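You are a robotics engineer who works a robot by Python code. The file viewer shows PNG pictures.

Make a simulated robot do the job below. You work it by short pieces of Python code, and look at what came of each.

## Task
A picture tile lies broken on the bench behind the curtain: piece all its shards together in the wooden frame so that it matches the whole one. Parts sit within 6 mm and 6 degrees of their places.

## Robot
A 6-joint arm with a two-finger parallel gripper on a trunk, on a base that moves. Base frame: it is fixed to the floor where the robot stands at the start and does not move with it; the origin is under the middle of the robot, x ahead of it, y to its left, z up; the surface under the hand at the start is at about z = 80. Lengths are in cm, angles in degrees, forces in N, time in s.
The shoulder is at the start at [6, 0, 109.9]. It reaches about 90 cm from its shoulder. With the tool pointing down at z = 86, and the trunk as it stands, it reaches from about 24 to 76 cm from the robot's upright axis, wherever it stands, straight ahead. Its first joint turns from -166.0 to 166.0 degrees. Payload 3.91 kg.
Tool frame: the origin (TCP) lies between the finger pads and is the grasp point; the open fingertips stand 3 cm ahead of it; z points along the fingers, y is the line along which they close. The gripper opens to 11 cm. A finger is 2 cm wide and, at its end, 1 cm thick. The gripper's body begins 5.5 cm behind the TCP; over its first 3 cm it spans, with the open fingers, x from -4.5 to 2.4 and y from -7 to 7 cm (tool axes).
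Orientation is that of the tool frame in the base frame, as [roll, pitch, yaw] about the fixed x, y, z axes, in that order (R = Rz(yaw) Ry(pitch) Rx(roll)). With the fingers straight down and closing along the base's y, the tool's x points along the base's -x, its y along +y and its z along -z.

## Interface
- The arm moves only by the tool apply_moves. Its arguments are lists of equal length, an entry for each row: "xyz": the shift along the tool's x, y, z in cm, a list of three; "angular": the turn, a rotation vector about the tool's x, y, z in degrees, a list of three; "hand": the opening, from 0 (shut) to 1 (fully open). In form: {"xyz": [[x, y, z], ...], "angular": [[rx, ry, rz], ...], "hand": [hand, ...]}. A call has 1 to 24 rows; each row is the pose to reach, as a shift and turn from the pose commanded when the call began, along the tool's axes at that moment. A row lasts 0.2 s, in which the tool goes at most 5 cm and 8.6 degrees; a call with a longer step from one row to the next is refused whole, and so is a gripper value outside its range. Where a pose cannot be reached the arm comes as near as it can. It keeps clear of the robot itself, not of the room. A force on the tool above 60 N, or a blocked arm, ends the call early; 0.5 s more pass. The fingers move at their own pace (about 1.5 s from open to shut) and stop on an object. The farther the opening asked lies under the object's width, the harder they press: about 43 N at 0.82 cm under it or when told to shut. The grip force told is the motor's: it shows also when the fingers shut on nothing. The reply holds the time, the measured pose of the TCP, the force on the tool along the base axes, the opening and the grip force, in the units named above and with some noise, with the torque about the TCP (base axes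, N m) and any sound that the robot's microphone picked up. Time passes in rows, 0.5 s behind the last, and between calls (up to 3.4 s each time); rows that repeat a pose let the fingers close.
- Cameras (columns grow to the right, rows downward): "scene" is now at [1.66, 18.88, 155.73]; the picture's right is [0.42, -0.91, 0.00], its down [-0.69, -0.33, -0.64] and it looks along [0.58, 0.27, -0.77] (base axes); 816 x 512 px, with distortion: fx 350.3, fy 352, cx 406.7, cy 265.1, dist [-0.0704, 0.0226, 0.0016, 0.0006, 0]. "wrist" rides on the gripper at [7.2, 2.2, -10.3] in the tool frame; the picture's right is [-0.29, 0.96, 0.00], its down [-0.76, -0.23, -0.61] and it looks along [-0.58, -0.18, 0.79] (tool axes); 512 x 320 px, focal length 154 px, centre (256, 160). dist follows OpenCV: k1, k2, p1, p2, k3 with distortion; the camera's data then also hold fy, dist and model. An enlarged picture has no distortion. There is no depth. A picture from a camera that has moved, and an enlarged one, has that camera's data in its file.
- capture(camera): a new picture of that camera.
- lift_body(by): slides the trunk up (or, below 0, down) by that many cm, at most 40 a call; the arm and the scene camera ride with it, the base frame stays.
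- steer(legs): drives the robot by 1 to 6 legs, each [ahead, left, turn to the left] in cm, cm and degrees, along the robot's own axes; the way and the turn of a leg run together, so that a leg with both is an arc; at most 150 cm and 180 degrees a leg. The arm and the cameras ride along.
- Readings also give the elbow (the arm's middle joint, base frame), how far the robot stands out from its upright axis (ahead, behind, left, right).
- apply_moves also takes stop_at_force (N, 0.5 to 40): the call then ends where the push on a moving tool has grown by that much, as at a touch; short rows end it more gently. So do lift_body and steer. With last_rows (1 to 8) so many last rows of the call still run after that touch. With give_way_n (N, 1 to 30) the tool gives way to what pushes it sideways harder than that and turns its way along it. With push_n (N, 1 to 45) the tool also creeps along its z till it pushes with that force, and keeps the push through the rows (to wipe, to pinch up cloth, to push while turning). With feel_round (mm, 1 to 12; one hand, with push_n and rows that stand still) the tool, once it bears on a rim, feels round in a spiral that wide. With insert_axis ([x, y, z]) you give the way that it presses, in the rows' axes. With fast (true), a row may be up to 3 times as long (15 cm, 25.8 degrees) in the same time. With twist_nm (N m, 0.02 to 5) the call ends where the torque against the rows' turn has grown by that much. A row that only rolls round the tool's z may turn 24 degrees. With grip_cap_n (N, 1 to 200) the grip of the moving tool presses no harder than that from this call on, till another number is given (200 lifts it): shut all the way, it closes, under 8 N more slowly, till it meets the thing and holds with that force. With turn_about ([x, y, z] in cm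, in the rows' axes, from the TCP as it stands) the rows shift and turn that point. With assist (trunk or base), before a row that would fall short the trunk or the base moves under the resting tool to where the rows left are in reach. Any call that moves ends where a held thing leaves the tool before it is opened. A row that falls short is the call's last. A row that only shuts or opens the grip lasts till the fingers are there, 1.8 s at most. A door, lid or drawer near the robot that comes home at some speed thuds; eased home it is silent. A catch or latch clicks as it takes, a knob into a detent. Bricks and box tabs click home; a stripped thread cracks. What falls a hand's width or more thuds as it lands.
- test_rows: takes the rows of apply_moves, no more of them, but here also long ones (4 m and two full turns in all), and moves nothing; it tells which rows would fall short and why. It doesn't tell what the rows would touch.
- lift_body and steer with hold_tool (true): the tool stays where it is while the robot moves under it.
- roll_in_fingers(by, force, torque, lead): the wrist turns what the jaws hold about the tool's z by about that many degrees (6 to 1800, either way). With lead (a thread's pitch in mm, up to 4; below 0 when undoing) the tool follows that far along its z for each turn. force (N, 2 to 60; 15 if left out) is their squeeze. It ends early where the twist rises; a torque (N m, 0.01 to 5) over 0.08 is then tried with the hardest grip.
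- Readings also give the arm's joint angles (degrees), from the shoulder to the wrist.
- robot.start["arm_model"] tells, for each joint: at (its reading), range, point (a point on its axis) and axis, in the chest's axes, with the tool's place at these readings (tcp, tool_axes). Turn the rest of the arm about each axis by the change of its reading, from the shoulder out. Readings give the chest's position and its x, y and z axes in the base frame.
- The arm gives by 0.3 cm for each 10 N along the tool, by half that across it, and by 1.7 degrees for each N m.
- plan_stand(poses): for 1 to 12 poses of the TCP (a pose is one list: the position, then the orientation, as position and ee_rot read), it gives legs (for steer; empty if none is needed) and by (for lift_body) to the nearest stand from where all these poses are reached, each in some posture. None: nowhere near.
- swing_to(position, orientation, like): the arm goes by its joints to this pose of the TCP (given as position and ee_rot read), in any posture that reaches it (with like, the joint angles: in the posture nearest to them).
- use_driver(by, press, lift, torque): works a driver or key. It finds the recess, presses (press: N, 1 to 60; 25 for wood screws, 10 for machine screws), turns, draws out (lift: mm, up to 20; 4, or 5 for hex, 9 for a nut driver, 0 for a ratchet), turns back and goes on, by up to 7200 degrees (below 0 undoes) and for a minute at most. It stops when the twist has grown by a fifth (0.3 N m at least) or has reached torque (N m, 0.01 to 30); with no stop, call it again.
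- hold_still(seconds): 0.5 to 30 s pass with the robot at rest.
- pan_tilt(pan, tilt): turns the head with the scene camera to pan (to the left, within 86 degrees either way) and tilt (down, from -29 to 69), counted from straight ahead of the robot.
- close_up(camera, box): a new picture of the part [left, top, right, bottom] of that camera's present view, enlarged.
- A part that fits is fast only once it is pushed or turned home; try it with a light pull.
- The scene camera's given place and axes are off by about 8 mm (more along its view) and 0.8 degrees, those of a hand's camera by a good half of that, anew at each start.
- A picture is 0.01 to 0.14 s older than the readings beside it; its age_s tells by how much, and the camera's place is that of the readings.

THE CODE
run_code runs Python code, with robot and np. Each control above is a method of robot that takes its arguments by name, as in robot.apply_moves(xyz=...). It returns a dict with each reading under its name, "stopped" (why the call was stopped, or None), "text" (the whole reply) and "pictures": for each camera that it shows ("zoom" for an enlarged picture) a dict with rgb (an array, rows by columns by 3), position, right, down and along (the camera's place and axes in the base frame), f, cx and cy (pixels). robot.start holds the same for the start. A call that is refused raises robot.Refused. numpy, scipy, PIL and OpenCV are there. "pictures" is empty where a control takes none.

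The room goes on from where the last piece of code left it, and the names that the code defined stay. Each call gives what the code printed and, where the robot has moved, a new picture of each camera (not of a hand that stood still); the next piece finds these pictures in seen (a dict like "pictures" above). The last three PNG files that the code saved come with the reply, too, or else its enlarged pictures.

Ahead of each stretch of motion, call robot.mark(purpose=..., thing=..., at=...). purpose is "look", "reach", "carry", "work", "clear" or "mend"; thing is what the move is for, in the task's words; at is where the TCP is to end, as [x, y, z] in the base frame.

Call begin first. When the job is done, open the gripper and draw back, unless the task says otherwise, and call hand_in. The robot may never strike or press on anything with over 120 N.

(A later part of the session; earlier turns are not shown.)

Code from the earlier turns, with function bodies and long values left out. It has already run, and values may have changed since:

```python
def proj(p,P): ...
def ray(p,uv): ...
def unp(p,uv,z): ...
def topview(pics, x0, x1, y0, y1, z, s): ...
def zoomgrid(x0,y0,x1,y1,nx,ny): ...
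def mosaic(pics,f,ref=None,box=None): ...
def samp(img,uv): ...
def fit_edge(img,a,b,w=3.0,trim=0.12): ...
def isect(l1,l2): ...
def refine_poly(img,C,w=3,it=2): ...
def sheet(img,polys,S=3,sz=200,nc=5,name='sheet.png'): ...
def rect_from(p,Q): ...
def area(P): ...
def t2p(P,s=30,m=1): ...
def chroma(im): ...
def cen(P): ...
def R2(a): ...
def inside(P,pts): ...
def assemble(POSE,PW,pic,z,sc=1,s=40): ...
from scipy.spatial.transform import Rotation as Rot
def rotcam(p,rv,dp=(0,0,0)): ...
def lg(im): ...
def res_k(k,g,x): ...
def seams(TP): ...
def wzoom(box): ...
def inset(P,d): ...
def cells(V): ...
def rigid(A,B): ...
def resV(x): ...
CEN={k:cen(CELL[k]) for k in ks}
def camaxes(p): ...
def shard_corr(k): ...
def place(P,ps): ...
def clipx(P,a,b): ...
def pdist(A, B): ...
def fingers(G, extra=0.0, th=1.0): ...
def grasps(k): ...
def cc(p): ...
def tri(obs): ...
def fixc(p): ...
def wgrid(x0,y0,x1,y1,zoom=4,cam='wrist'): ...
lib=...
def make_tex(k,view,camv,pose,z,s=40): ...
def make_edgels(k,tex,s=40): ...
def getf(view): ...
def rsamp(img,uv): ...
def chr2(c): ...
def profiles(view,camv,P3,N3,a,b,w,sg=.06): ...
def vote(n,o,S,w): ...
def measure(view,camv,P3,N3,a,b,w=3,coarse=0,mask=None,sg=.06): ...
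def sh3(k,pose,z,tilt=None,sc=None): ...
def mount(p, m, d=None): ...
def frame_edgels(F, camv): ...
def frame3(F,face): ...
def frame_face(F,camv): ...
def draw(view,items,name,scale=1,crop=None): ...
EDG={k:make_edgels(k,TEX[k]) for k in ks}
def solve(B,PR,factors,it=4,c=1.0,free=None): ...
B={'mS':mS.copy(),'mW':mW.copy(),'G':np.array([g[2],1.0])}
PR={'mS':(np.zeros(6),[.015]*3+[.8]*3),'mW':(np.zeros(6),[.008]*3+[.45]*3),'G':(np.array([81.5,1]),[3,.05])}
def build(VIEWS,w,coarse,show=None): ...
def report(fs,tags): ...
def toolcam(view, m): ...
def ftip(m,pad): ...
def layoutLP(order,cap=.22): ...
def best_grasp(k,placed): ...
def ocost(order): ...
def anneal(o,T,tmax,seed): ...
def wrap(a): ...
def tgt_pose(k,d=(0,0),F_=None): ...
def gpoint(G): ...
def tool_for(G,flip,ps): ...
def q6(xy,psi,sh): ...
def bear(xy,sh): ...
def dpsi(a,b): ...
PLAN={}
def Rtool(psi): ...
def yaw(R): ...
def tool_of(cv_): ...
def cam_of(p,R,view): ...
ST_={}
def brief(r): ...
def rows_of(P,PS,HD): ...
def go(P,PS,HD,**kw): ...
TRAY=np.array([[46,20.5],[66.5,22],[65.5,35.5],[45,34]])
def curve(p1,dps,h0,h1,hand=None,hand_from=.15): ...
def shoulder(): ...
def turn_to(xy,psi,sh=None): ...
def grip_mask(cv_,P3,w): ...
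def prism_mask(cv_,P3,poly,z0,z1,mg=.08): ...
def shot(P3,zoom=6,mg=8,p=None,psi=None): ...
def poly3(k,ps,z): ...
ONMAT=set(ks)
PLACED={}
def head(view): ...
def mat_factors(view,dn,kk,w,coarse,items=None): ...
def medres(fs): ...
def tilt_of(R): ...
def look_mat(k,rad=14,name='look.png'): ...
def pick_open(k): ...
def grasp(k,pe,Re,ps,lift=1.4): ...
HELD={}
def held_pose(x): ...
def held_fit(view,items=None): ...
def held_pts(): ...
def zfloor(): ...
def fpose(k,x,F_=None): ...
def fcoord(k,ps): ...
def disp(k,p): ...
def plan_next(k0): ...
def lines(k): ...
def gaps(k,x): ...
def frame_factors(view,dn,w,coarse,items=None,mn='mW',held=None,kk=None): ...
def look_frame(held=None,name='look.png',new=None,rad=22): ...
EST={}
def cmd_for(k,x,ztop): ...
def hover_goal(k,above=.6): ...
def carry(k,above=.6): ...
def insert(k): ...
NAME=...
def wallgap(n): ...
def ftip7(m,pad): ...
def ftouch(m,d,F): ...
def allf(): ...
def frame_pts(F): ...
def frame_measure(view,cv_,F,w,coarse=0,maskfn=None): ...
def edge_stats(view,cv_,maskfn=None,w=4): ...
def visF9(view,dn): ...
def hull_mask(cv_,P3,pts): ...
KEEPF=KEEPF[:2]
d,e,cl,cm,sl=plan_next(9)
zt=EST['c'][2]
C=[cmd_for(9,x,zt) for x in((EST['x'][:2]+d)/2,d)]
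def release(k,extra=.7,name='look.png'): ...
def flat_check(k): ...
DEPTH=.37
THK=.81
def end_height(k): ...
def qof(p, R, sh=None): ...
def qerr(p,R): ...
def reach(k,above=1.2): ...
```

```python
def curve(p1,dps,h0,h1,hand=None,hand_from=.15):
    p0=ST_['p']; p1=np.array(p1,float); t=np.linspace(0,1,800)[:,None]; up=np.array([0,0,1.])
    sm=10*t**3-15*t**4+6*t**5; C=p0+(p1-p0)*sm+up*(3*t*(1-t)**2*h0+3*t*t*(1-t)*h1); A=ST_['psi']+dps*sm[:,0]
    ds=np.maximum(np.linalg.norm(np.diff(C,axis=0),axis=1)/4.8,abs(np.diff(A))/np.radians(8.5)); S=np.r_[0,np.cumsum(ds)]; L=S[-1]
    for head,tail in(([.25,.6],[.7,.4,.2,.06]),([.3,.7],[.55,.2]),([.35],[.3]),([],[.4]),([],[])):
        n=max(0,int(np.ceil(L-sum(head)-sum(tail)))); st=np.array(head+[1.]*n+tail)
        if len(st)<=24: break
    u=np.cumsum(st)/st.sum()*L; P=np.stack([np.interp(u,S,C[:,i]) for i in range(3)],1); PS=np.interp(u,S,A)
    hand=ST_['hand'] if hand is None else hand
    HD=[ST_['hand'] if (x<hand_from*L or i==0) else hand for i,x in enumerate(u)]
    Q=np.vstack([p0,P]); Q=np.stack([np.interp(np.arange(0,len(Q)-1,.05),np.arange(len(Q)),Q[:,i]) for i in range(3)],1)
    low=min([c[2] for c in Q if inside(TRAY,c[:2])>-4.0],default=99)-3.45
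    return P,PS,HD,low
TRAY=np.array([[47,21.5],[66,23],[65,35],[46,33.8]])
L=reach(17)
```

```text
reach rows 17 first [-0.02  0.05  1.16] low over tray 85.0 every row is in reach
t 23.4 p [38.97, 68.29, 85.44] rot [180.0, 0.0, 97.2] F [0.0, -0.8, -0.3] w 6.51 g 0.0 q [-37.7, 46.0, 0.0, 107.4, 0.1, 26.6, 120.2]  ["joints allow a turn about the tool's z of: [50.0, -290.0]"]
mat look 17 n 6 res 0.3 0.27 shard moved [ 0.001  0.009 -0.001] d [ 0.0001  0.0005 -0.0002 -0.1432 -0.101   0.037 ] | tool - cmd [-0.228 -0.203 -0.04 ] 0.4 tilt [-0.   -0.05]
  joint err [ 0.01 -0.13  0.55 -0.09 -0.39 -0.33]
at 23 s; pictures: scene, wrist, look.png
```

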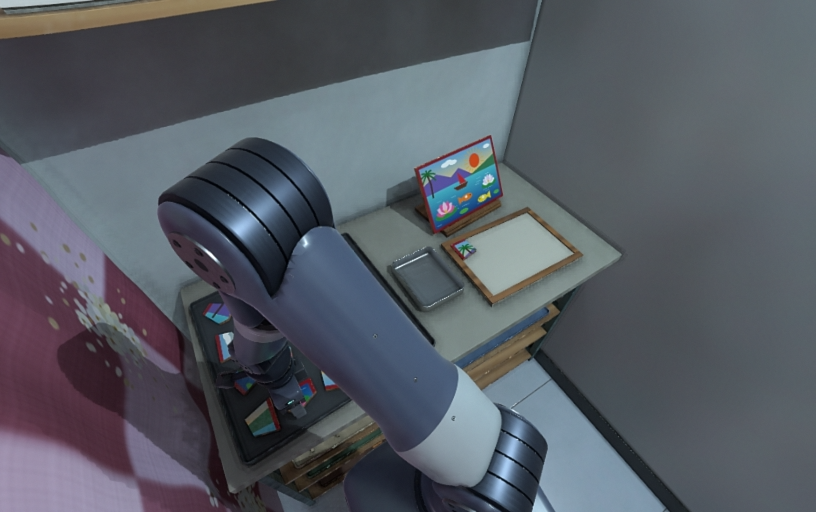

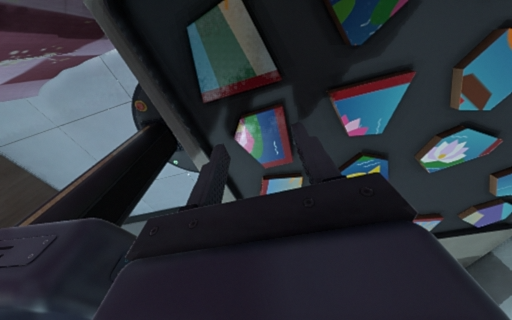

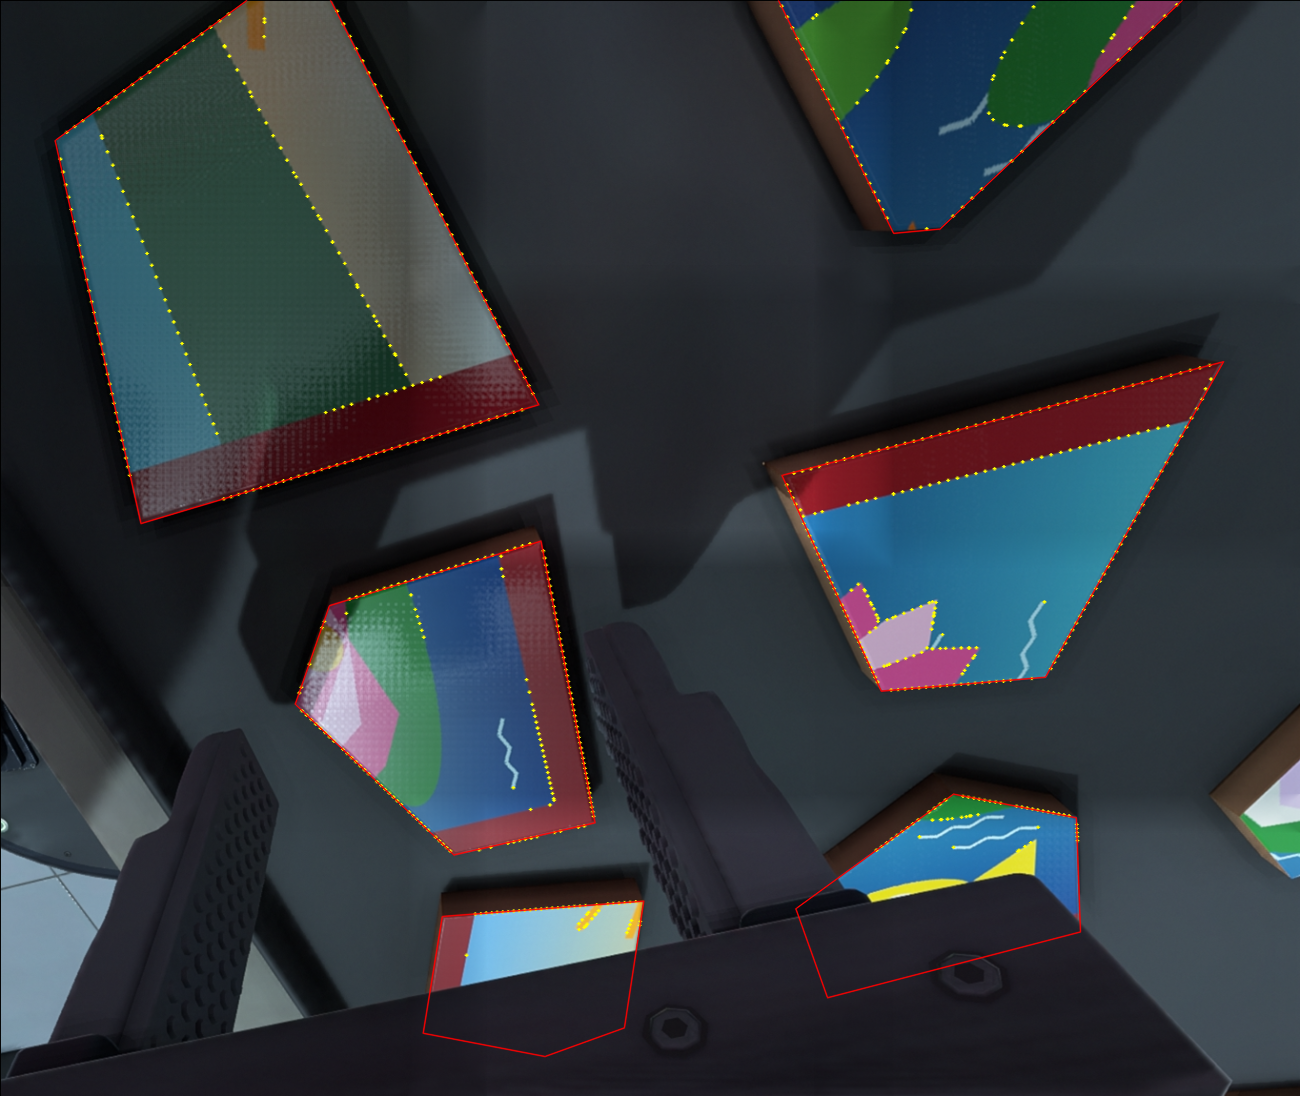

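```python
src=lib[lib.index('def profiles'):lib.index('def vote')]
src=src.replace("ea=np.linalg.norm(chr2(A)-chr2(a)[:,None],axis=2); eb=np.nan_to_num(np.linalg.norm(chr2(B)-chr2(b)[:,None],axis=2))","ea=cdist2(A,a); eb=np.nan_to_num(cdist2(B,b))").replace("eo=np.linalg.norm(chr2(B)-chr2(a)[:,None],axis=2)","eo=cdist2(B,a)").replace("la-.5,","la-.7,")
src=src.replace("    H,W=img.shape[:2]","    db=(b-a)[:,None]; cs=((B-A)*db).sum(-1)/(np.linalg.norm(B-A,axis=2)*np.linalg.norm(db,axis=2)+1e-6); S=np.nan_to_num(S)*np.where(np.isnan(cs),1,np.clip((cs-.4)/.4,0,1))\n    H,W=img.shape[:2]")
def cdist2(A,a):
    ca=chr2(a)[:,None]; v=np.array([.31,.34,.35])-ca; d=chr2(A)-ca; t=np.clip((d*v).sum(-1)/((v*v).sum(-1)+1e-6),0,.6)
    return np.hypot(np.linalg.norm(d-t[...,None]*v,axis=2),.2*t*np.linalg.norm(v,axis=2))
exec(src)
ST_['psi']+=np.radians(.22); ST_['p']=ST_['p']+[-.2,-.15,-.03]
def pick(k,L):
    grasp(k,*L); v=shot(held_pts()); items=[]; held_fit(v,items); draw(v,items,'held.png'); print('  grip depth %.2f'%(3-HELD['t'][2]))
    assert ST_['r']['grasp_force']>8 and abs(ST_['r']['gripper_width']-(PLAN[k]['G']['y1']-PLAN[k]['G']['y0']))<.3 and 3-HELD['t'][2]>.22
pick(17,L); carry(17); look_frame(held=17); print('  joint err',qerr(EST['p'],EST['R']))
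```

```text
t 26.1 p [39.18, 68.56, 85.31] rot [-179.9, 0.3, 96.8] F [0.0, -0.7, -0.8] w 5.43 g 10.8 q [-37.9, 46.5, 0.0, 106.6, -0.2, 27.2, 121.2]  ["joints allow a turn about the tool's z of: [50.0, -290.0]"]
width expected 5.52
held 17 n 268/273 res 0.24 rot [ 0.3   0.41 -0.03] shift [-0.071 -0.008 -0.017] sd [0.28 0.2  0.09] [0.013 0.004 0.021]
  grip depth 0.39
carry rows 24 low over tray 86.6 every row is in reach
t 31.9 p [47.05, 11.12, 86.14] rot [-179.9, -0.1, -85.3] F [0.6, 0.5, -0.3] w 5.43 g 11.3 q [43.1, 56.9, 0.0, 77.4, 0.0, 45.5, -138.0]  ["joints allow a turn about the tool's z of: [310.0, -30.0]"]
held 17 n 271/272 res 0.25 rot [ 0.    0.49 -0.07] shift [-0.086 -0.008 -0.017] sd [0.31 0.2  0.1 ] [0.013 0.004 0.022]
frame look: n 2 res 0.27 0.22 d [0.0007 0.0017 0.0003 0.0304 0.1965 0.0729] sd [0.016 0.023 0.014] | tool - cmd [-0.029 -0.021  0.055] 0.03 tilt [ 0.02 -0.09] | moved mm {9: [np.float64(-0.3), np.float64(0.3), np.float64(-0.0)]}
  shard 17 at mm [1.73 1.5 ] deg 0.06 tilt [-0.06  0.57] bottom above floor 1.46 tips 1.89 gaps [('w', [2.6, 2.6]), ('w', [2.2, 2.2])]
  joint err [ 0.02 -0.1   0.09 -0.07 -0.06 -0.  ]
at 32 s; pictures: scene, wrist, held.png, look.png
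```

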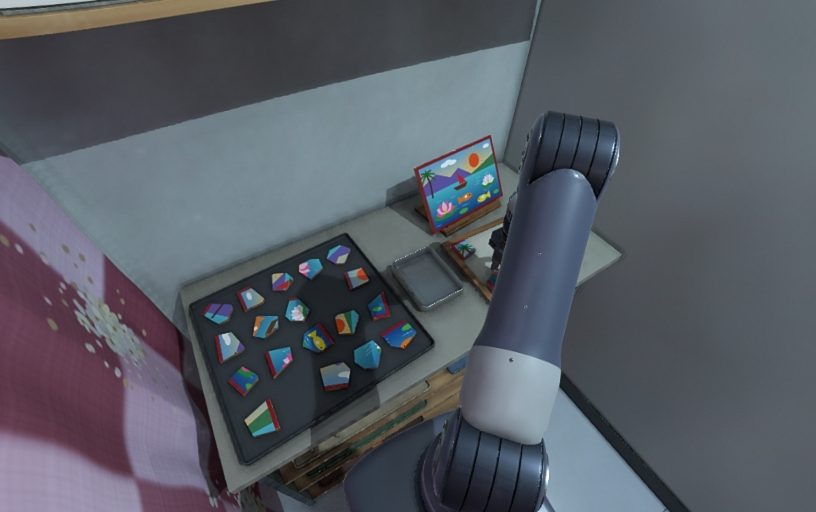

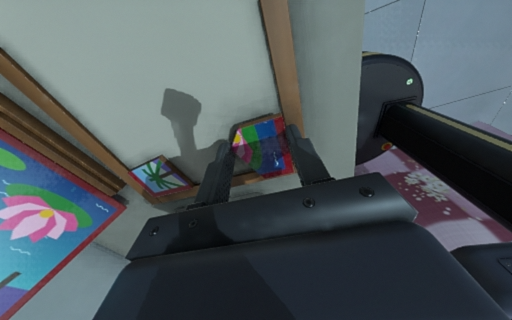

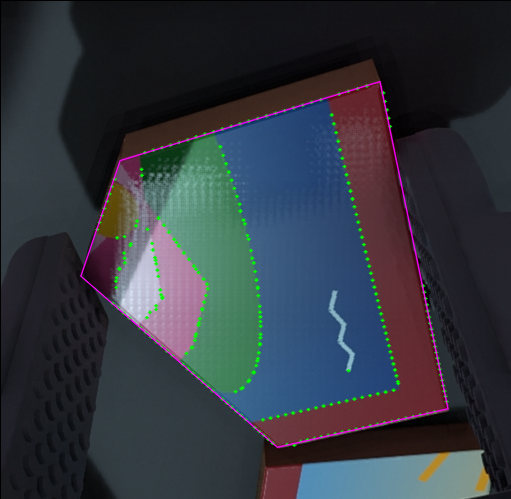

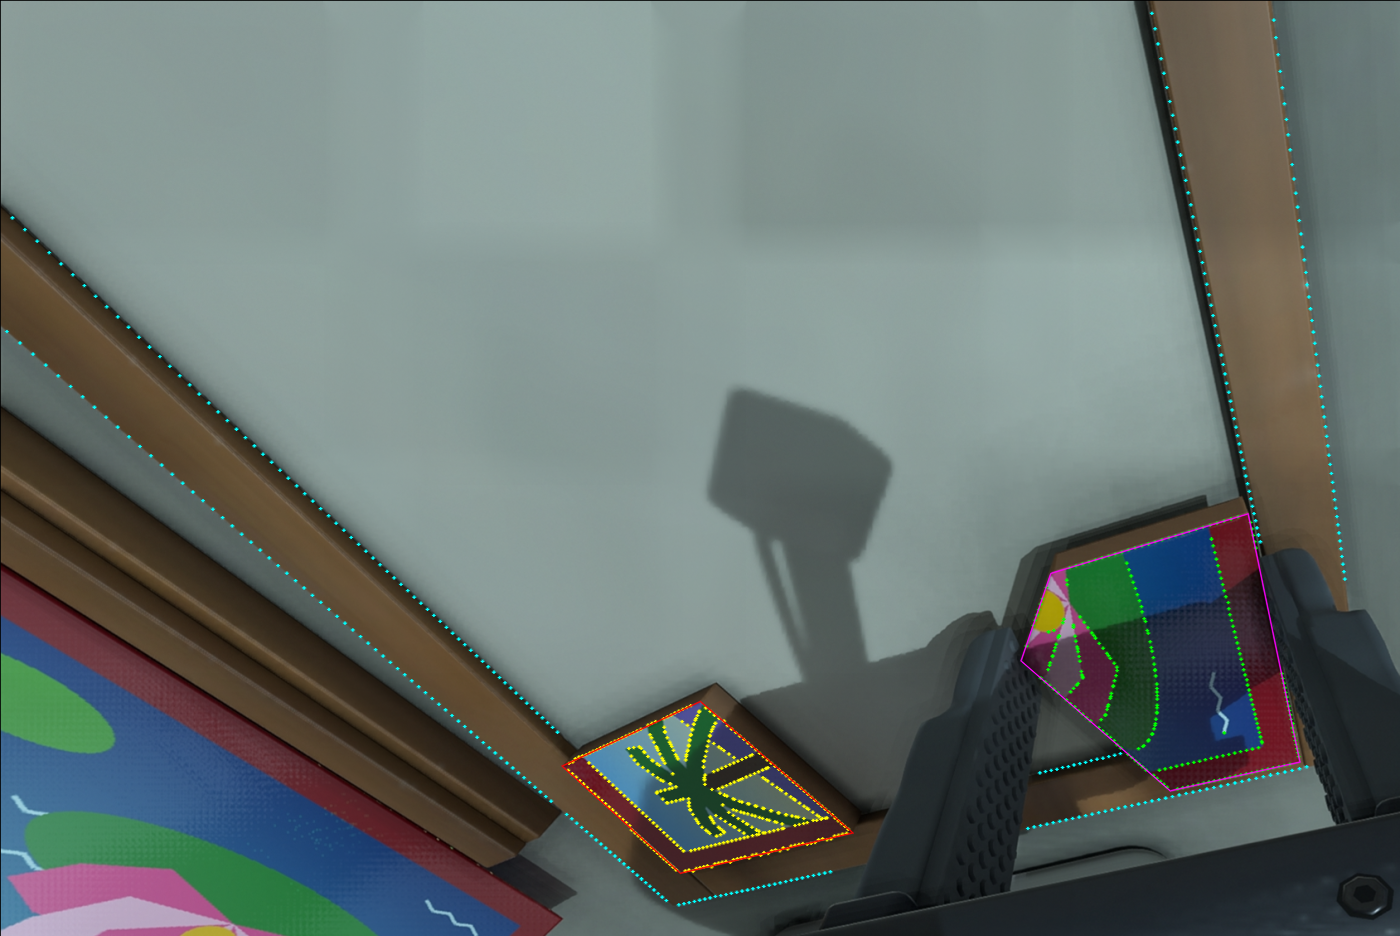

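```python
def insert(k,over=.03):
    d,e,cl,cm,sl=plan_next(k); zt=end_height(k); print('final mm',(10*d).round(2),'way in',(10*e).round(2),'room %.2f later %.2f slack %.2f'%(10*cl,10*cm,10*sl),'top above floor %.2f'%(zt-zfloor()))
    zf=zfloor(); z0=EST['c'][2]; ztouch=zf+2*THK
    seq=[(e,max(ztouch+.2,z0-.4)),(e,max(zt,ztouch-.15))]
    if zt<ztouch-.45: seq+=[(e,zt+.12)]
    L_=np.linalg.norm(e-d); d2=d+(d-e)/max(L_,1e-6)*over
    seq+=[(e,zt),((e+d2)/2,zt),(d2,zt)] if L_>.03 else [(d,zt)]
    C=[cmd_for(k,x,z) for x,z in seq]; EST['d']=d; EST['zt']=zt
    r=go([c[0] for c in C],[c[1] for c in C],[0]*len(C),stop_at_force=7)
    look_frame(held=k); print('  joint err',qerr(EST['p'],EST['R']),'| off plan mm',(10*(EST['x'][:2]-d)).round(2)); return r
r=insert(17)
```

```text
final mm [-0.59 -0.45] way in [1.66 1.8 ] room 2.50 later 1.81 slack 0.00 top above floor 0.95
t 33.5 p [46.82, 11.3, 84.78] rot [-179.9, -0.2, -85.3] F [1.3, -1.4, -1.3] w 5.43 g 11.5 q [43.0, 58.2, 0.0, 78.0, -0.1, 43.5, -137.9]  ["joints allow a turn about the tool's z of: [310.0, -30.0]"]
held 17 n 272/273 res 0.19 rot [ 0.17  0.33 -0.05] shift [-0.099 -0.012  0.002] sd [0.31 0.2  0.1 ] [0.012 0.004 0.021]
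frame look: n 2 res 0.39 0.26 d [0.0002 0.0014 0.0014 0.137  0.2291 0.0221] sd [0.015 0.023 0.014] | tool - cmd [ 0.029 -0.004 -0.006] 0.06 tilt [ 0.07 -0.15] | moved mm {}
  shard 17 at mm [-1.02 -0.02] deg 0.01 tilt [-0.27  0.46] bottom above floor 0.06 tips 0.50 gaps [('w', [-0.2, -0.2]), ('w', [0.7, 0.7])]
  joint err [-0.04 -0.02  0.07 -0.09 -0.2   0.05] | off plan mm [-0.43  0.43]
at 34 s; pictures: scene, wrist, look.png
```

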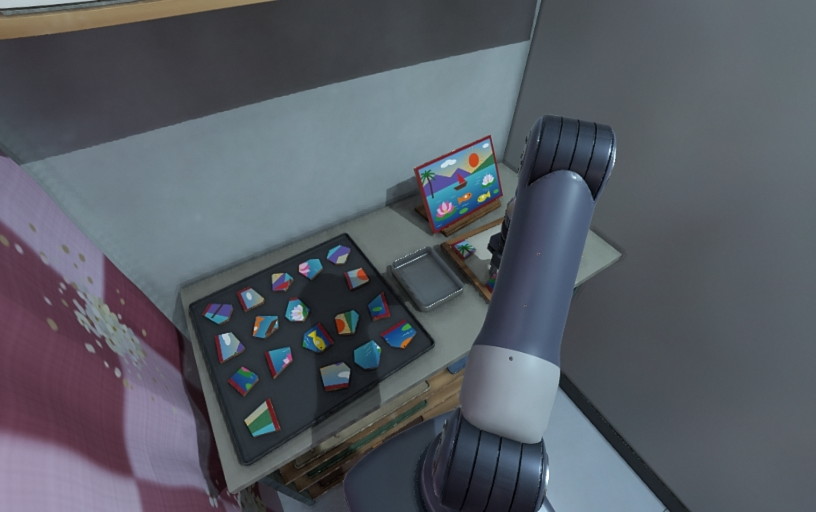

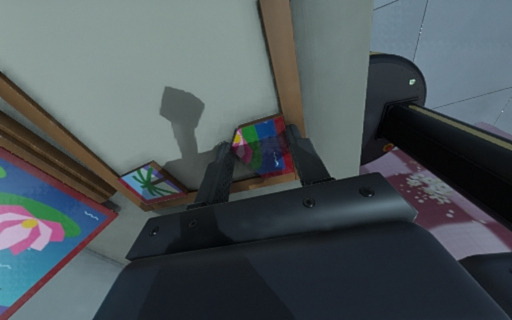

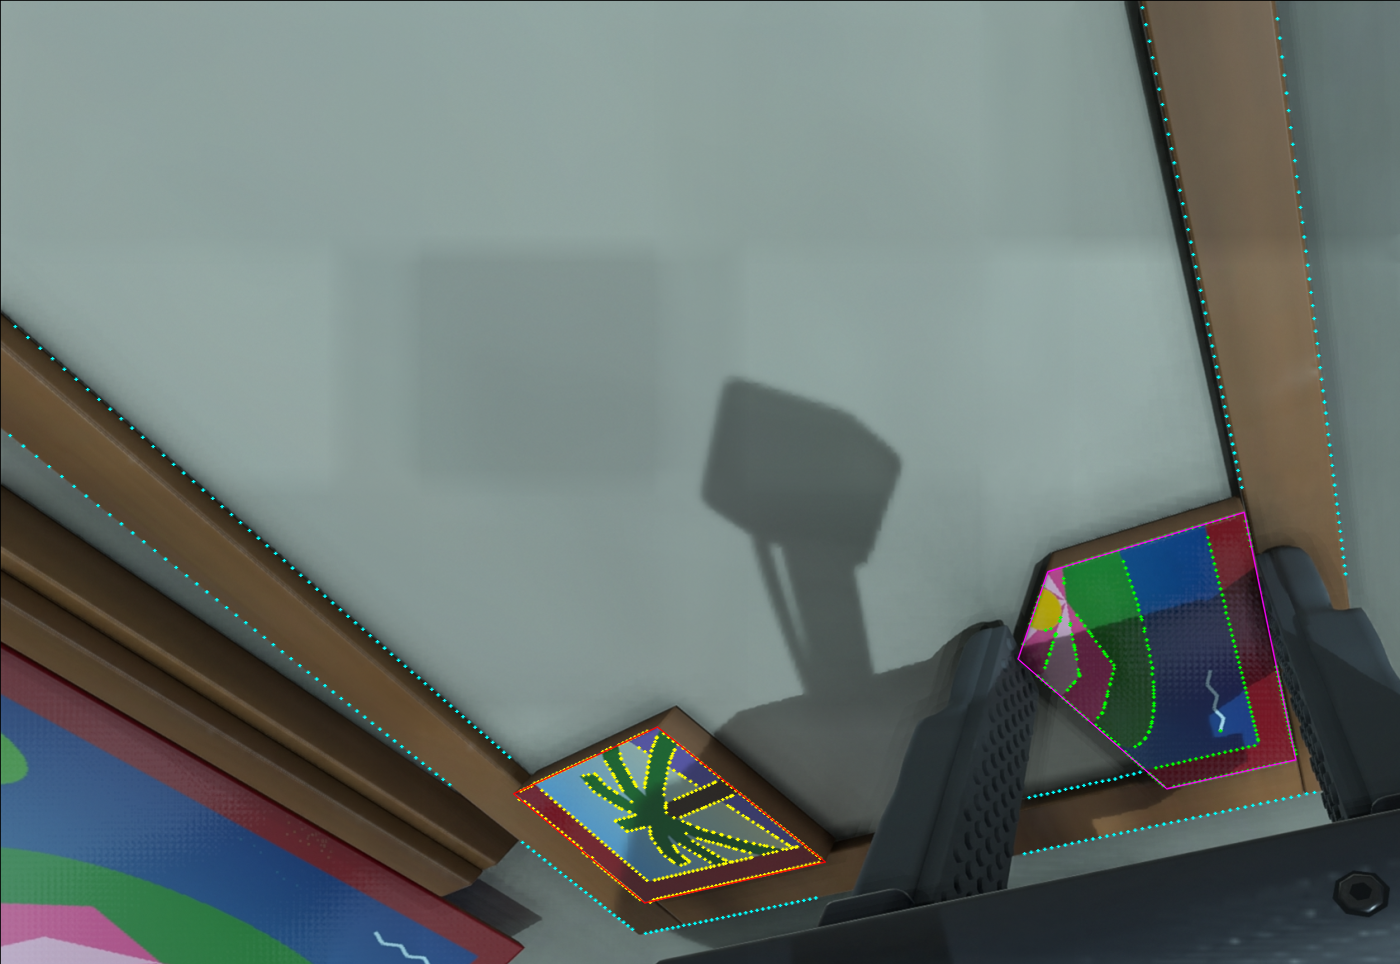

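```python
r=release(17,name='rel.png'); flat_check(17); L=reach(12)
```

```text
t 34.2 p [46.88, 11.51, 84.77] rot [180.0, -0.2, -85.3] F [0.1, -0.1, 0.3] w 6.13 g 0.1 q [43.0, 58.1, 0.0, 78.2, -0.1, 43.5, -137.8]  ['mean force: [-0.09, -0.5, 0.13]', "joints allow a turn about the tool's z of: [310.0, -30.0]"]
frame look: n 3 res 0.37 0.25 d [ 0.0003  0.0017  0.0006  0.0394  0.1777 -0.0221] sd [0.013 0.021 0.013] | tool - cmd [-0.034  0.131 -0.008] 0.08 tilt [ 0.   -0.11] | moved mm {17: [np.float64(0.2), np.float64(-0.3), np.float64(-0.0)]}
placed 17: mm [-0.87 -0.34] deg -0.00 shift at release [ 0.15 -0.32] -0.01 gaps [('w', [-0.0, -0.0]), ('w', [0.4, 0.4])]
  flat? 17: tilt [-0.31  0.08] top above floor 0.838 n 297/298 res 0.28
reach rows 17 first [0.   0.05 1.18] low over tray 86.2 every row is in reach
t 38.5 p [51.02, 69.18, 85.41] rot [-179.8, 0.2, -175.1] F [0.8, 0.0, 0.5] w 6.43 g 0.1 q [-29.6, 54.1, 0.0, 85.9, -0.3, 39.9, 24.8]  ["joints allow a turn about the tool's z of: [140.0, -190.0]"]
mat look 12 n 7 res 0.24 0.31 shard moved [ 0.004  0.001 -0.   ] d [ 0.0008 -0.0003  0.0002 -0.0193 -0.0998 -0.1282] | tool - cmd [ 0.014 -0.086 -0.06 ] 0.04 tilt [ 0.13 -0.22]
  joint err [-0.01  0.05  0.06 -0.39 -0.11  0.27]
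at 39 s; pictures: scene, wrist, rel.png, look.png
```

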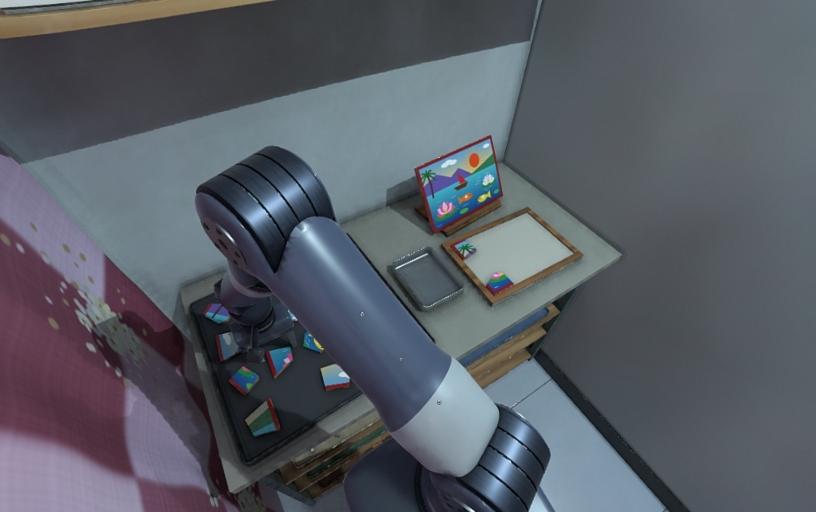

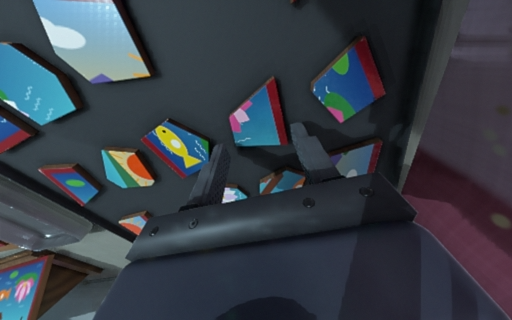

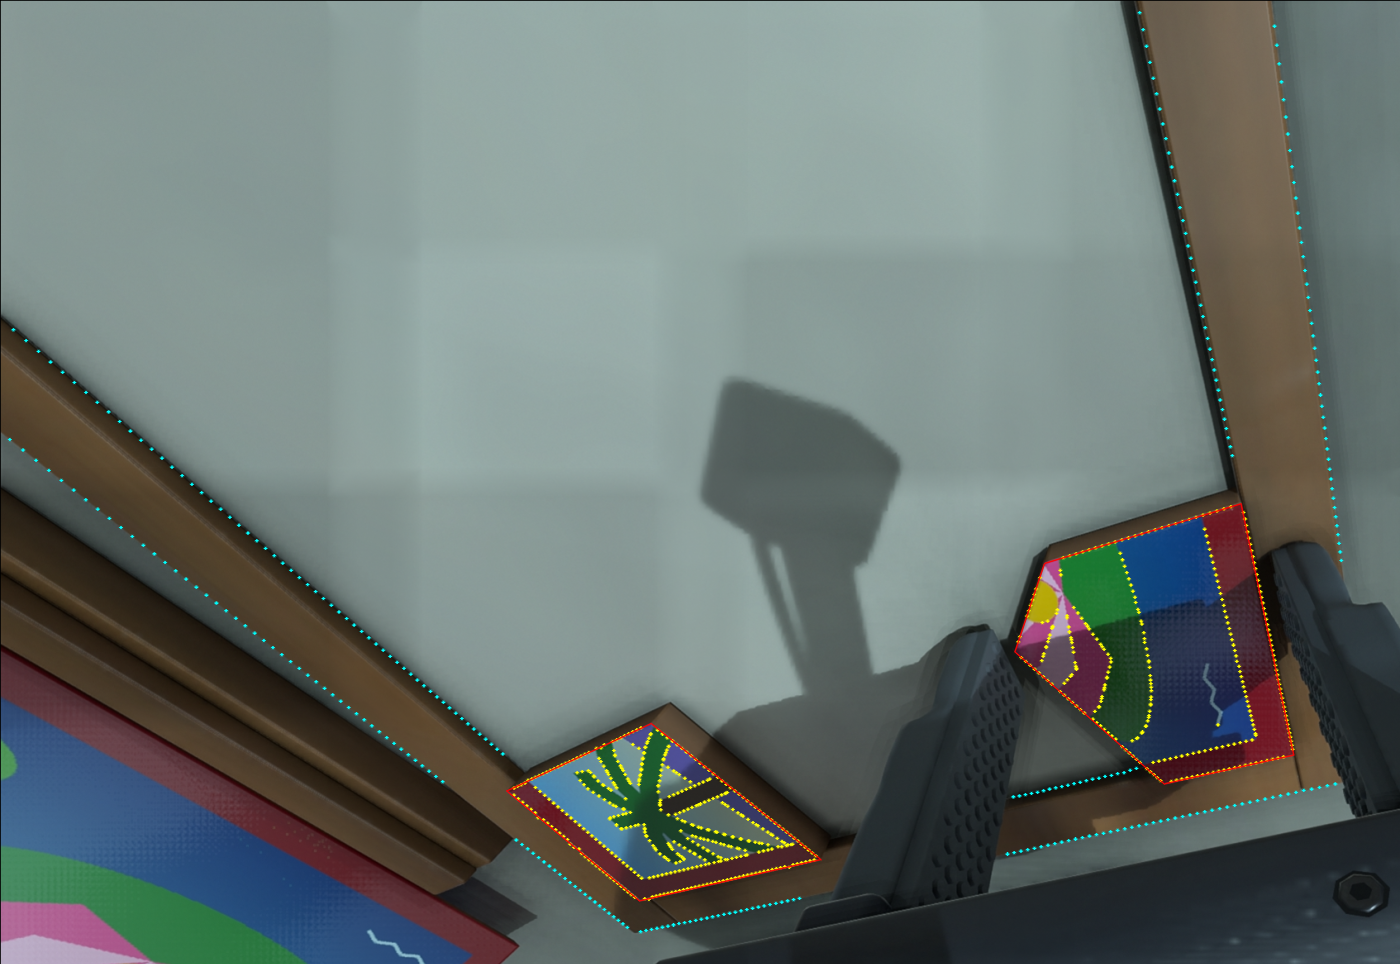

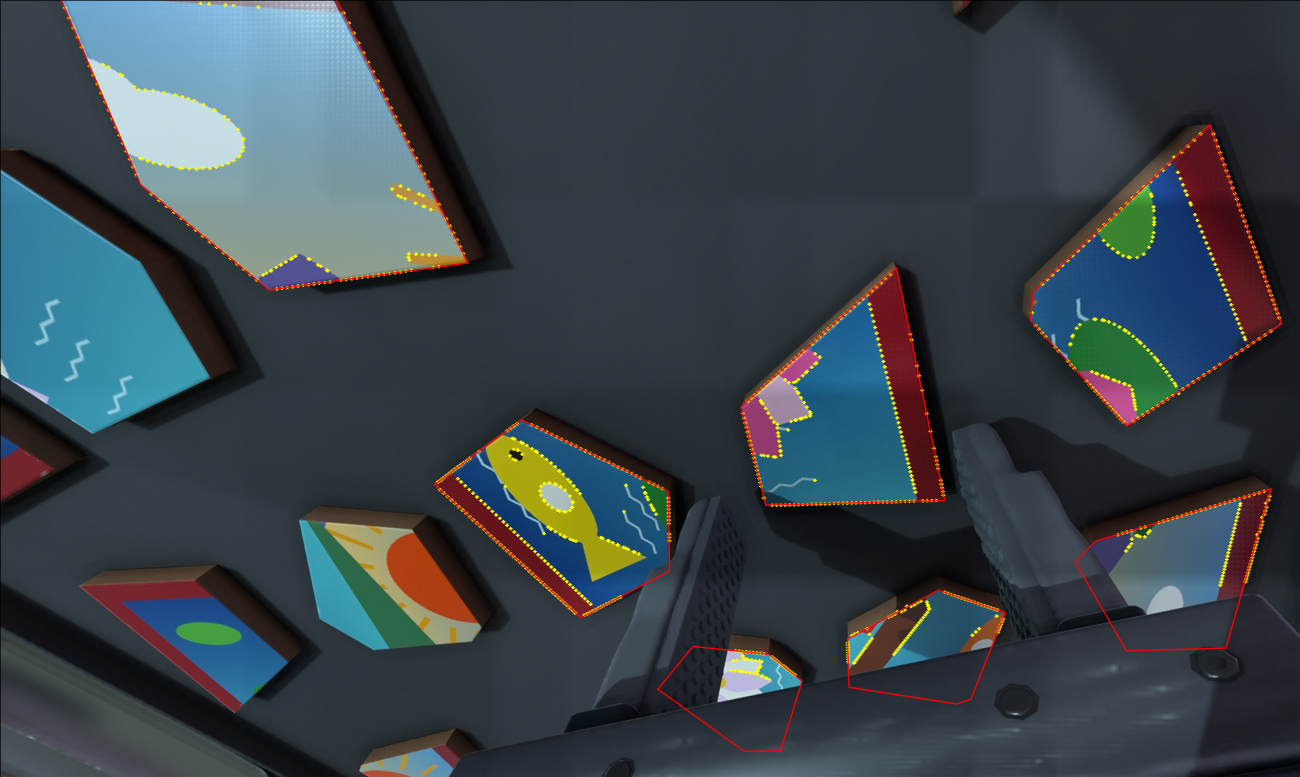

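```python
pick(12,L); carry(12); look_frame(held=12); print('  joint err',qerr(EST['p'],EST['R']))
```

```text
t 41.2 p [50.91, 69.25, 85.39] rot [-179.8, 0.1, -175.0] F [0.2, -0.5, 0.0] w 5.33 g 11.3 q [-29.7, 54.4, 0.0, 85.8, -0.2, 39.8, 24.8]  ["joints allow a turn about the tool's z of: [140.0, -190.0]"]
width expected 5.43
held 12 n 190/201 res 0.36 rot [-0.28 -0.06  0.14] shift [-0.058 -0.001 -0.023] sd [0.44 0.28 0.11] [0.01  0.004 0.025]
  grip depth 0.39
carry rows 17 low over tray 86.3 every row is in reach
t 45.6 p [52.65, 13.53, 86.24] rot [-179.9, 0.1, -175.0] F [0.0, 0.1, 0.0] w 5.33 g 10.5 q [37.2, 59.7, 0.0, 71.0, 0.0, 49.2, -42.3]  ["joints allow a turn about the tool's z of: [210.0, -130.0]"]
held 12 n 199/201 res 0.30 rot [-0.35  0.17  0.11] shift [-0.063  0.    -0.02 ] sd [0.48 0.3  0.12] [0.011 0.004 0.026]
frame look: n 3 res 0.78 0.46 d [ 0.0008  0.0012  0.0023  0.0298  0.0689 -0.0398] sd [0.014 0.011 0.014] | tool - cmd [-0.124 -0.033  0.051] 0.02 tilt [ 0.1  -0.06] | moved mm {}
  shard 12 at mm [1.9  1.48] deg 0.05 tilt [ 0.11 -0.28] bottom above floor 1.46 tips 1.88 gaps [(17, [1.4, 1.5]), ('w', [2.7, 2.8])]
  joint err [ 0.11 -0.19  0.31  0.02 -0.23 -0.15]
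at 46 s; pictures: scene, wrist, held.png, look.png
```

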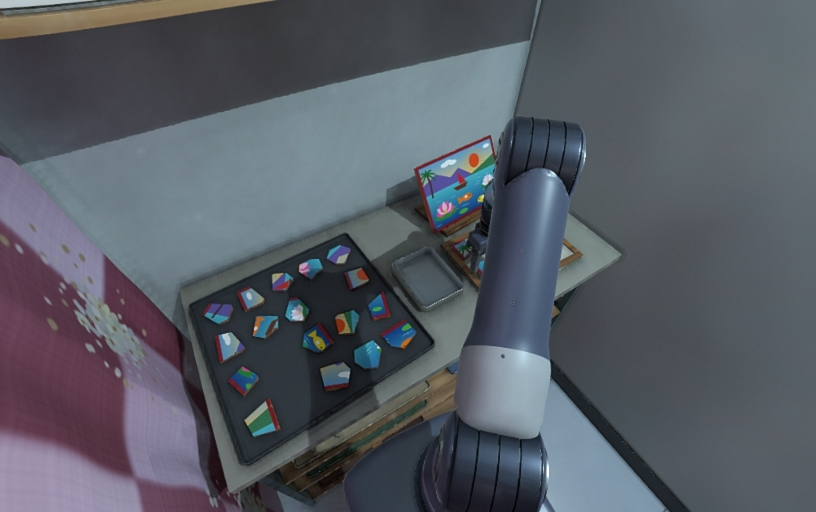

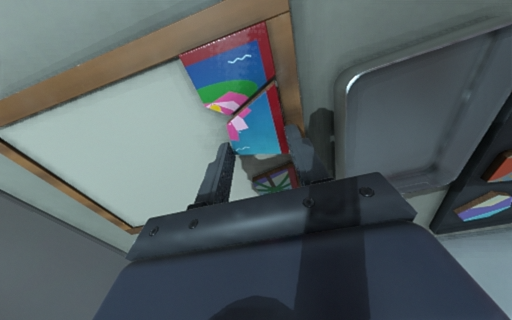

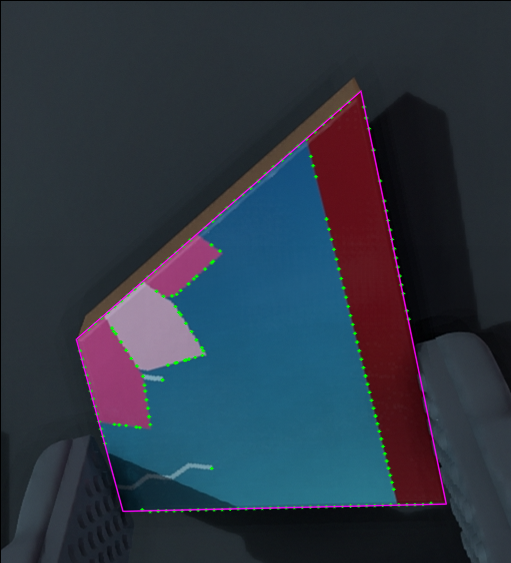

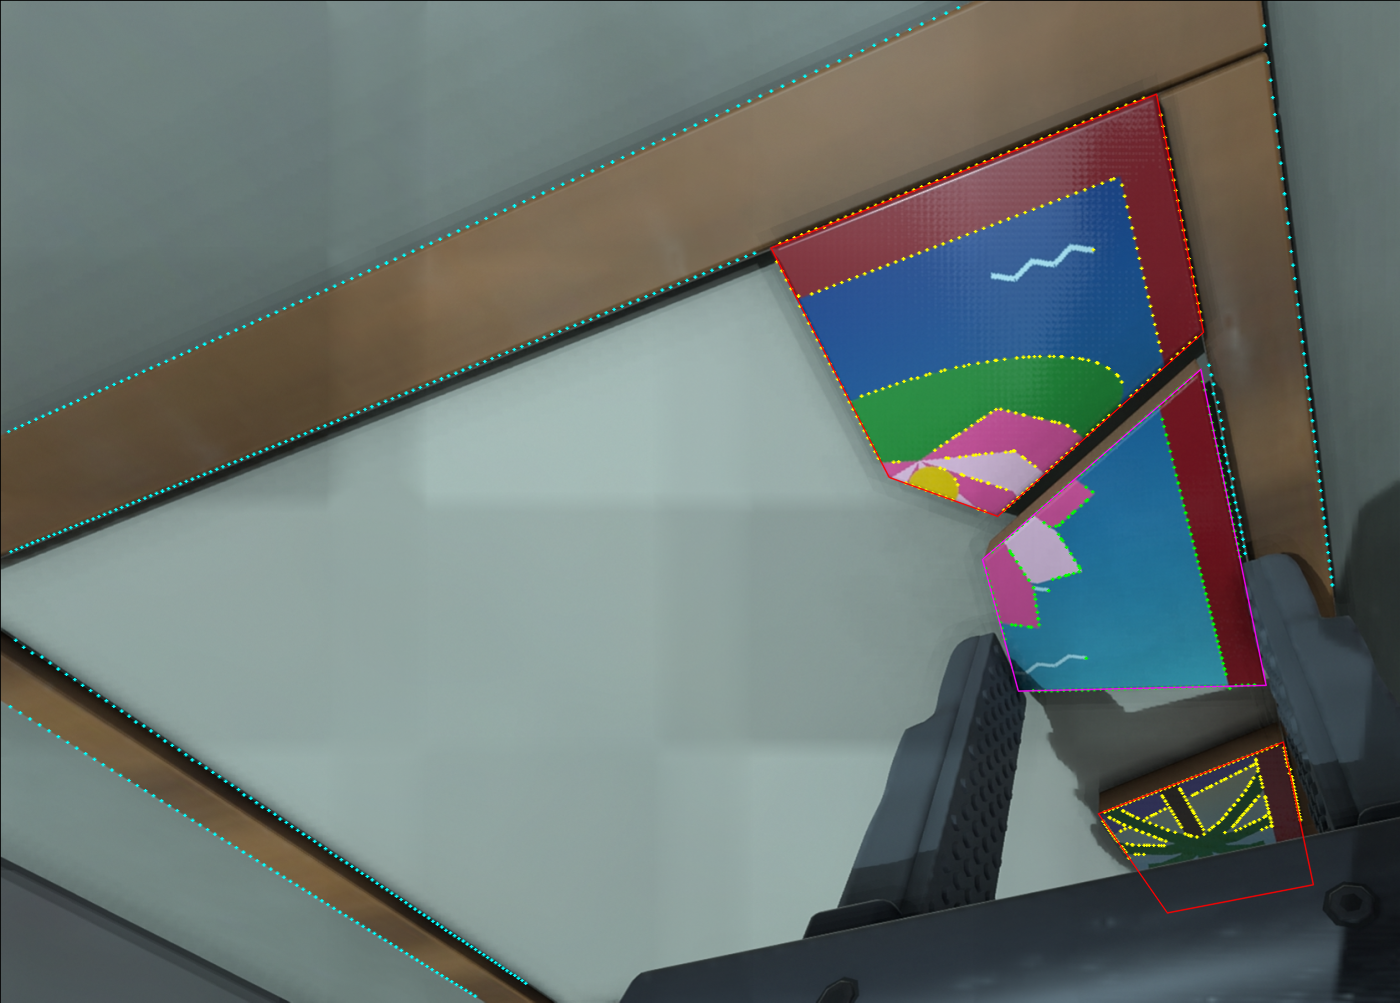

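```python
def refine_all():
    for k in PLACED: PR['f%d'%k]=(B['f%d'%k].copy(),[.1,.1,.02])
    sd=solve(B,PR,allf(),it=2,c=.7)
    for n in['mW','G','F','ZP']: print(n,B[n].round(4),sd[n].round(4))
    print({k:(B['f%d'%k]*[10,10,57.3]).round(2).tolist() for k in PLACED})
refine_all(); look_frame(held=12,name=None); KEEPF.pop()
r=insert(12)
```

```text
mW [-0.0014  0.0047  0.0046 -0.3338 -0.4655 -0.1925] [0.0004 0.0006 0.0006 0.0104 0.008  0.028 ]
G [81.2852  0.9992] [0.0343 0.001 ]
F [55.1382  1.6555 -1.4856 81.6462 30.1888 20.1852 33.7063 23.6742  0.4143] [0.0294 0.0321 0.0007 0.0324 0.0283 0.019  0.0314 0.0221 0.0035]
ZP [0.8511] [0.0066]
{9: [-0.66, -1.51, 0.33], 17: [-0.81, -0.41, -0.04]}
held 12 n 197/201 res 0.30 rot [-0.39  0.16  0.11] shift [-0.081 -0.005  0.01 ] sd [0.47 0.3  0.12] [0.011 0.004 0.027]
frame look: n 3 res 0.22 0.22 d [ 0.0005  0.0012  0.0012  0.0442  0.0156 -0.0462] sd [0.012 0.01  0.014] | tool - cmd [-0.111 -0.098  0.046] -0.04 tilt [ 0.1  -0.07] | moved mm {}
  shard 12 at mm [1.94 1.56] deg 0.01 tilt [ 0.09 -0.3 ] bottom above floor 1.47 tips 1.93 gaps [(17, [1.4, 1.5]), ('w', [2.8, 2.8])]
final mm [-0.64 -0.83] way in [1.61 2.59] room 2.50 later 1.85 slack 0.00 top above floor 0.92
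t 47.2 p [52.27, 13.69, 84.81] rot [-179.9, 0.2, -175.1] F [0.2, -1.2, -1.0] w 5.33 g 11.0 q [37.2, 60.8, 0.0, 71.8, -0.1, 47.2, -42.1]  ["joints allow a turn about the tool's z of: [210.0, -130.0]"]
held 12 n 183/201 res 0.29 rot [-0.11 -0.2   0.03] shift [-0.08  -0.007  0.024] sd [0.45 0.32 0.13] [0.012 0.005 0.029]
frame look: n 3 res 0.14 0.18 d [ 0.0005  0.001   0.0003  0.0847 -0.0009 -0.008 ] sd [0.012 0.009 0.013] | tool - cmd [-0.079 -0.094  0.031] -0.08 tilt [ 0.19 -0.14] | moved mm {}
  shard 12 at mm [-0.78 -0.73] deg 0.05 tilt [-0.38  0.02] bottom above floor 0.08 tips 0.55 gaps [(17, [0.4, 0.5]), ('w', [0.1, 0.1])]
  joint err [ 0.13 -0.13  0.23  0.01 -0.33 -0.06] | off plan mm [-0.14  0.1 ]
at 47 s; pictures: scene, wrist, look.png
```

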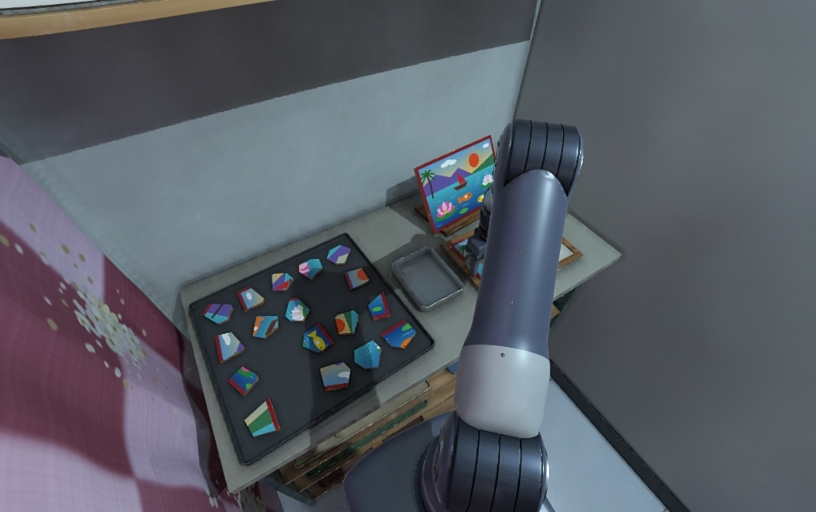

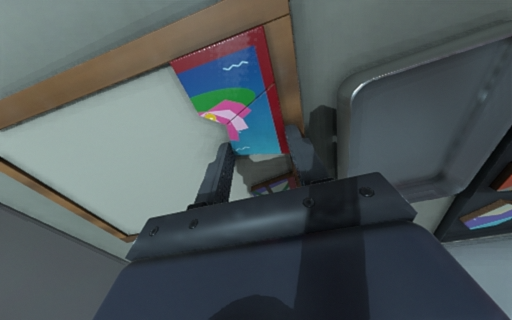

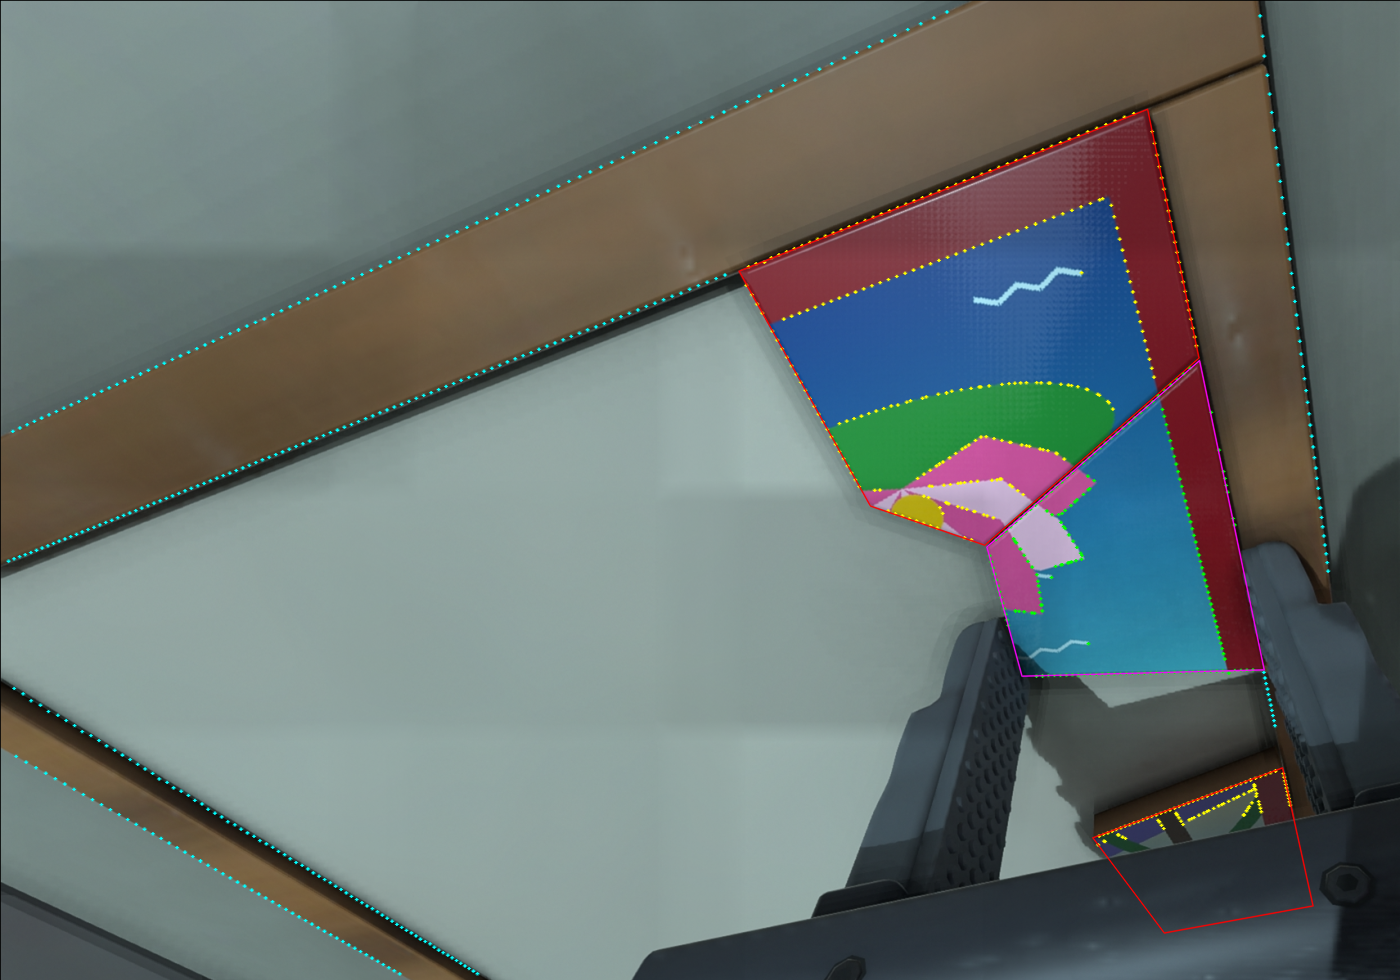

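```python
def ztop(): return zfloor()+B['ZP'][0]
def end_height(k):
    depth=3-HELD['t'][2]; G=PLAN[k]['G']
    if G['under']&set(PLACED): return ztop()+.13+depth
    overrim=any((abs(Fg+CEN[k])>[14.7,9.7]).any() for Fg in fingers(G,0,1.4))
    return max(ztop()+.08,B['F'][3]+.15+depth if overrim else 0)
def insert(k,over=.03,name='look.png'):
    d,e,cl,cm,sl=plan_next(k); zt=end_height(k); print('final mm',(10*d).round(2),'way in',(10*e).round(2),'room %.2f later %.2f slack %.2f'%(10*cl,10*cm,10*sl),'top above others %.2f'%(zt-ztop()))
    z0=EST['c'][2]; ztouch=ztop()+THK
    seq=[(e,max(ztouch+.2,z0-.4)),(e,max(zt,ztouch-.12))]
    if zt<ztouch-.45: seq+=[(e,zt+.12)]
    L_=np.linalg.norm(e-d); d2=d+(d-e)/max(L_,1e-6)*over
    seq+=[(e,zt),((e+d2)/2,zt),(d2,zt)] if L_>.03 else [(d,zt)]
    C=[cmd_for(k,x,z) for x,z in seq]; EST['d']=d; EST['zt']=zt
    r=go([c[0] for c in C],[c[1] for c in C],[0]*len(C),stop_at_force=7)
    look_frame(held=k,name=name); print('  joint err',qerr(EST['p'],EST['R']),'| off plan mm',(10*(EST['x'][:2]-d)).round(2),'z %.2f'%(10*(EST['c'][2]-zt))); return r
r=release(12,name='rel.png'); flat_check(12); L=reach(1)
```

```text
t 47.8 p [52.35, 13.86, 84.65] rot [-179.9, 0.1, -175.1] F [0.4, -0.7, 1.2] w 6.07 g 0.1 q [37.1, 60.9, 0.0, 71.8, -0.1, 47.2, -42.1]  ['mean force: [0.25, -0.92, 0.37]', "joints allow a turn about the tool's z of: [210.0, -130.0]"]
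frame look: n 4 res 0.15 0.25 d [ 0.0007 -0.0001  0.0026  0.1281  0.0596  0.0061] sd [0.012 0.009 0.013] | tool - cmd [-0.061  0.003 -0.013] -0.07 tilt [ 0.05 -0.12] | moved mm {}
placed 12: mm [-0.72 -0.7 ] deg 0.05 shift at release [0.06 0.03] 0.0 gaps [(17, [0.3, 0.5]), ('w', [0.1, 0.2])]
  flat? 12: tilt [-0.03  0.03] top above floor 0.849 n 203/230 res 0.25
reach rows 19 first [0.01 0.06 1.19] low over tray 85.4 every row is in reach
t 52.5 p [68.14, 79.94, 85.34] rot [-179.9, 0.0, -142.9] F [-1.3, -0.2, 0.2] w 6.23 g 0.0 q [-30.4, 82.0, 0.0, 23.8, 0.0, 74.2, -6.8]  ["joints allow a turn about the tool's z of: [180.0, -160.0]"]
mat look 1 n 4 res 0.26 0.35 shard moved [0.    0.001 0.   ] d [ 0.0001  0.0004  0.001   0.0181  0.227  -0.0101] | tool - cmd [ 0.118 -0.038 -0.145] -0.4 tilt [0.09 0.01]
  joint err [ 0.07  0.29 -0.36 -0.04 -0.01  0.34]
at 53 s; pictures: scene, wrist, rel.png, look.png
```

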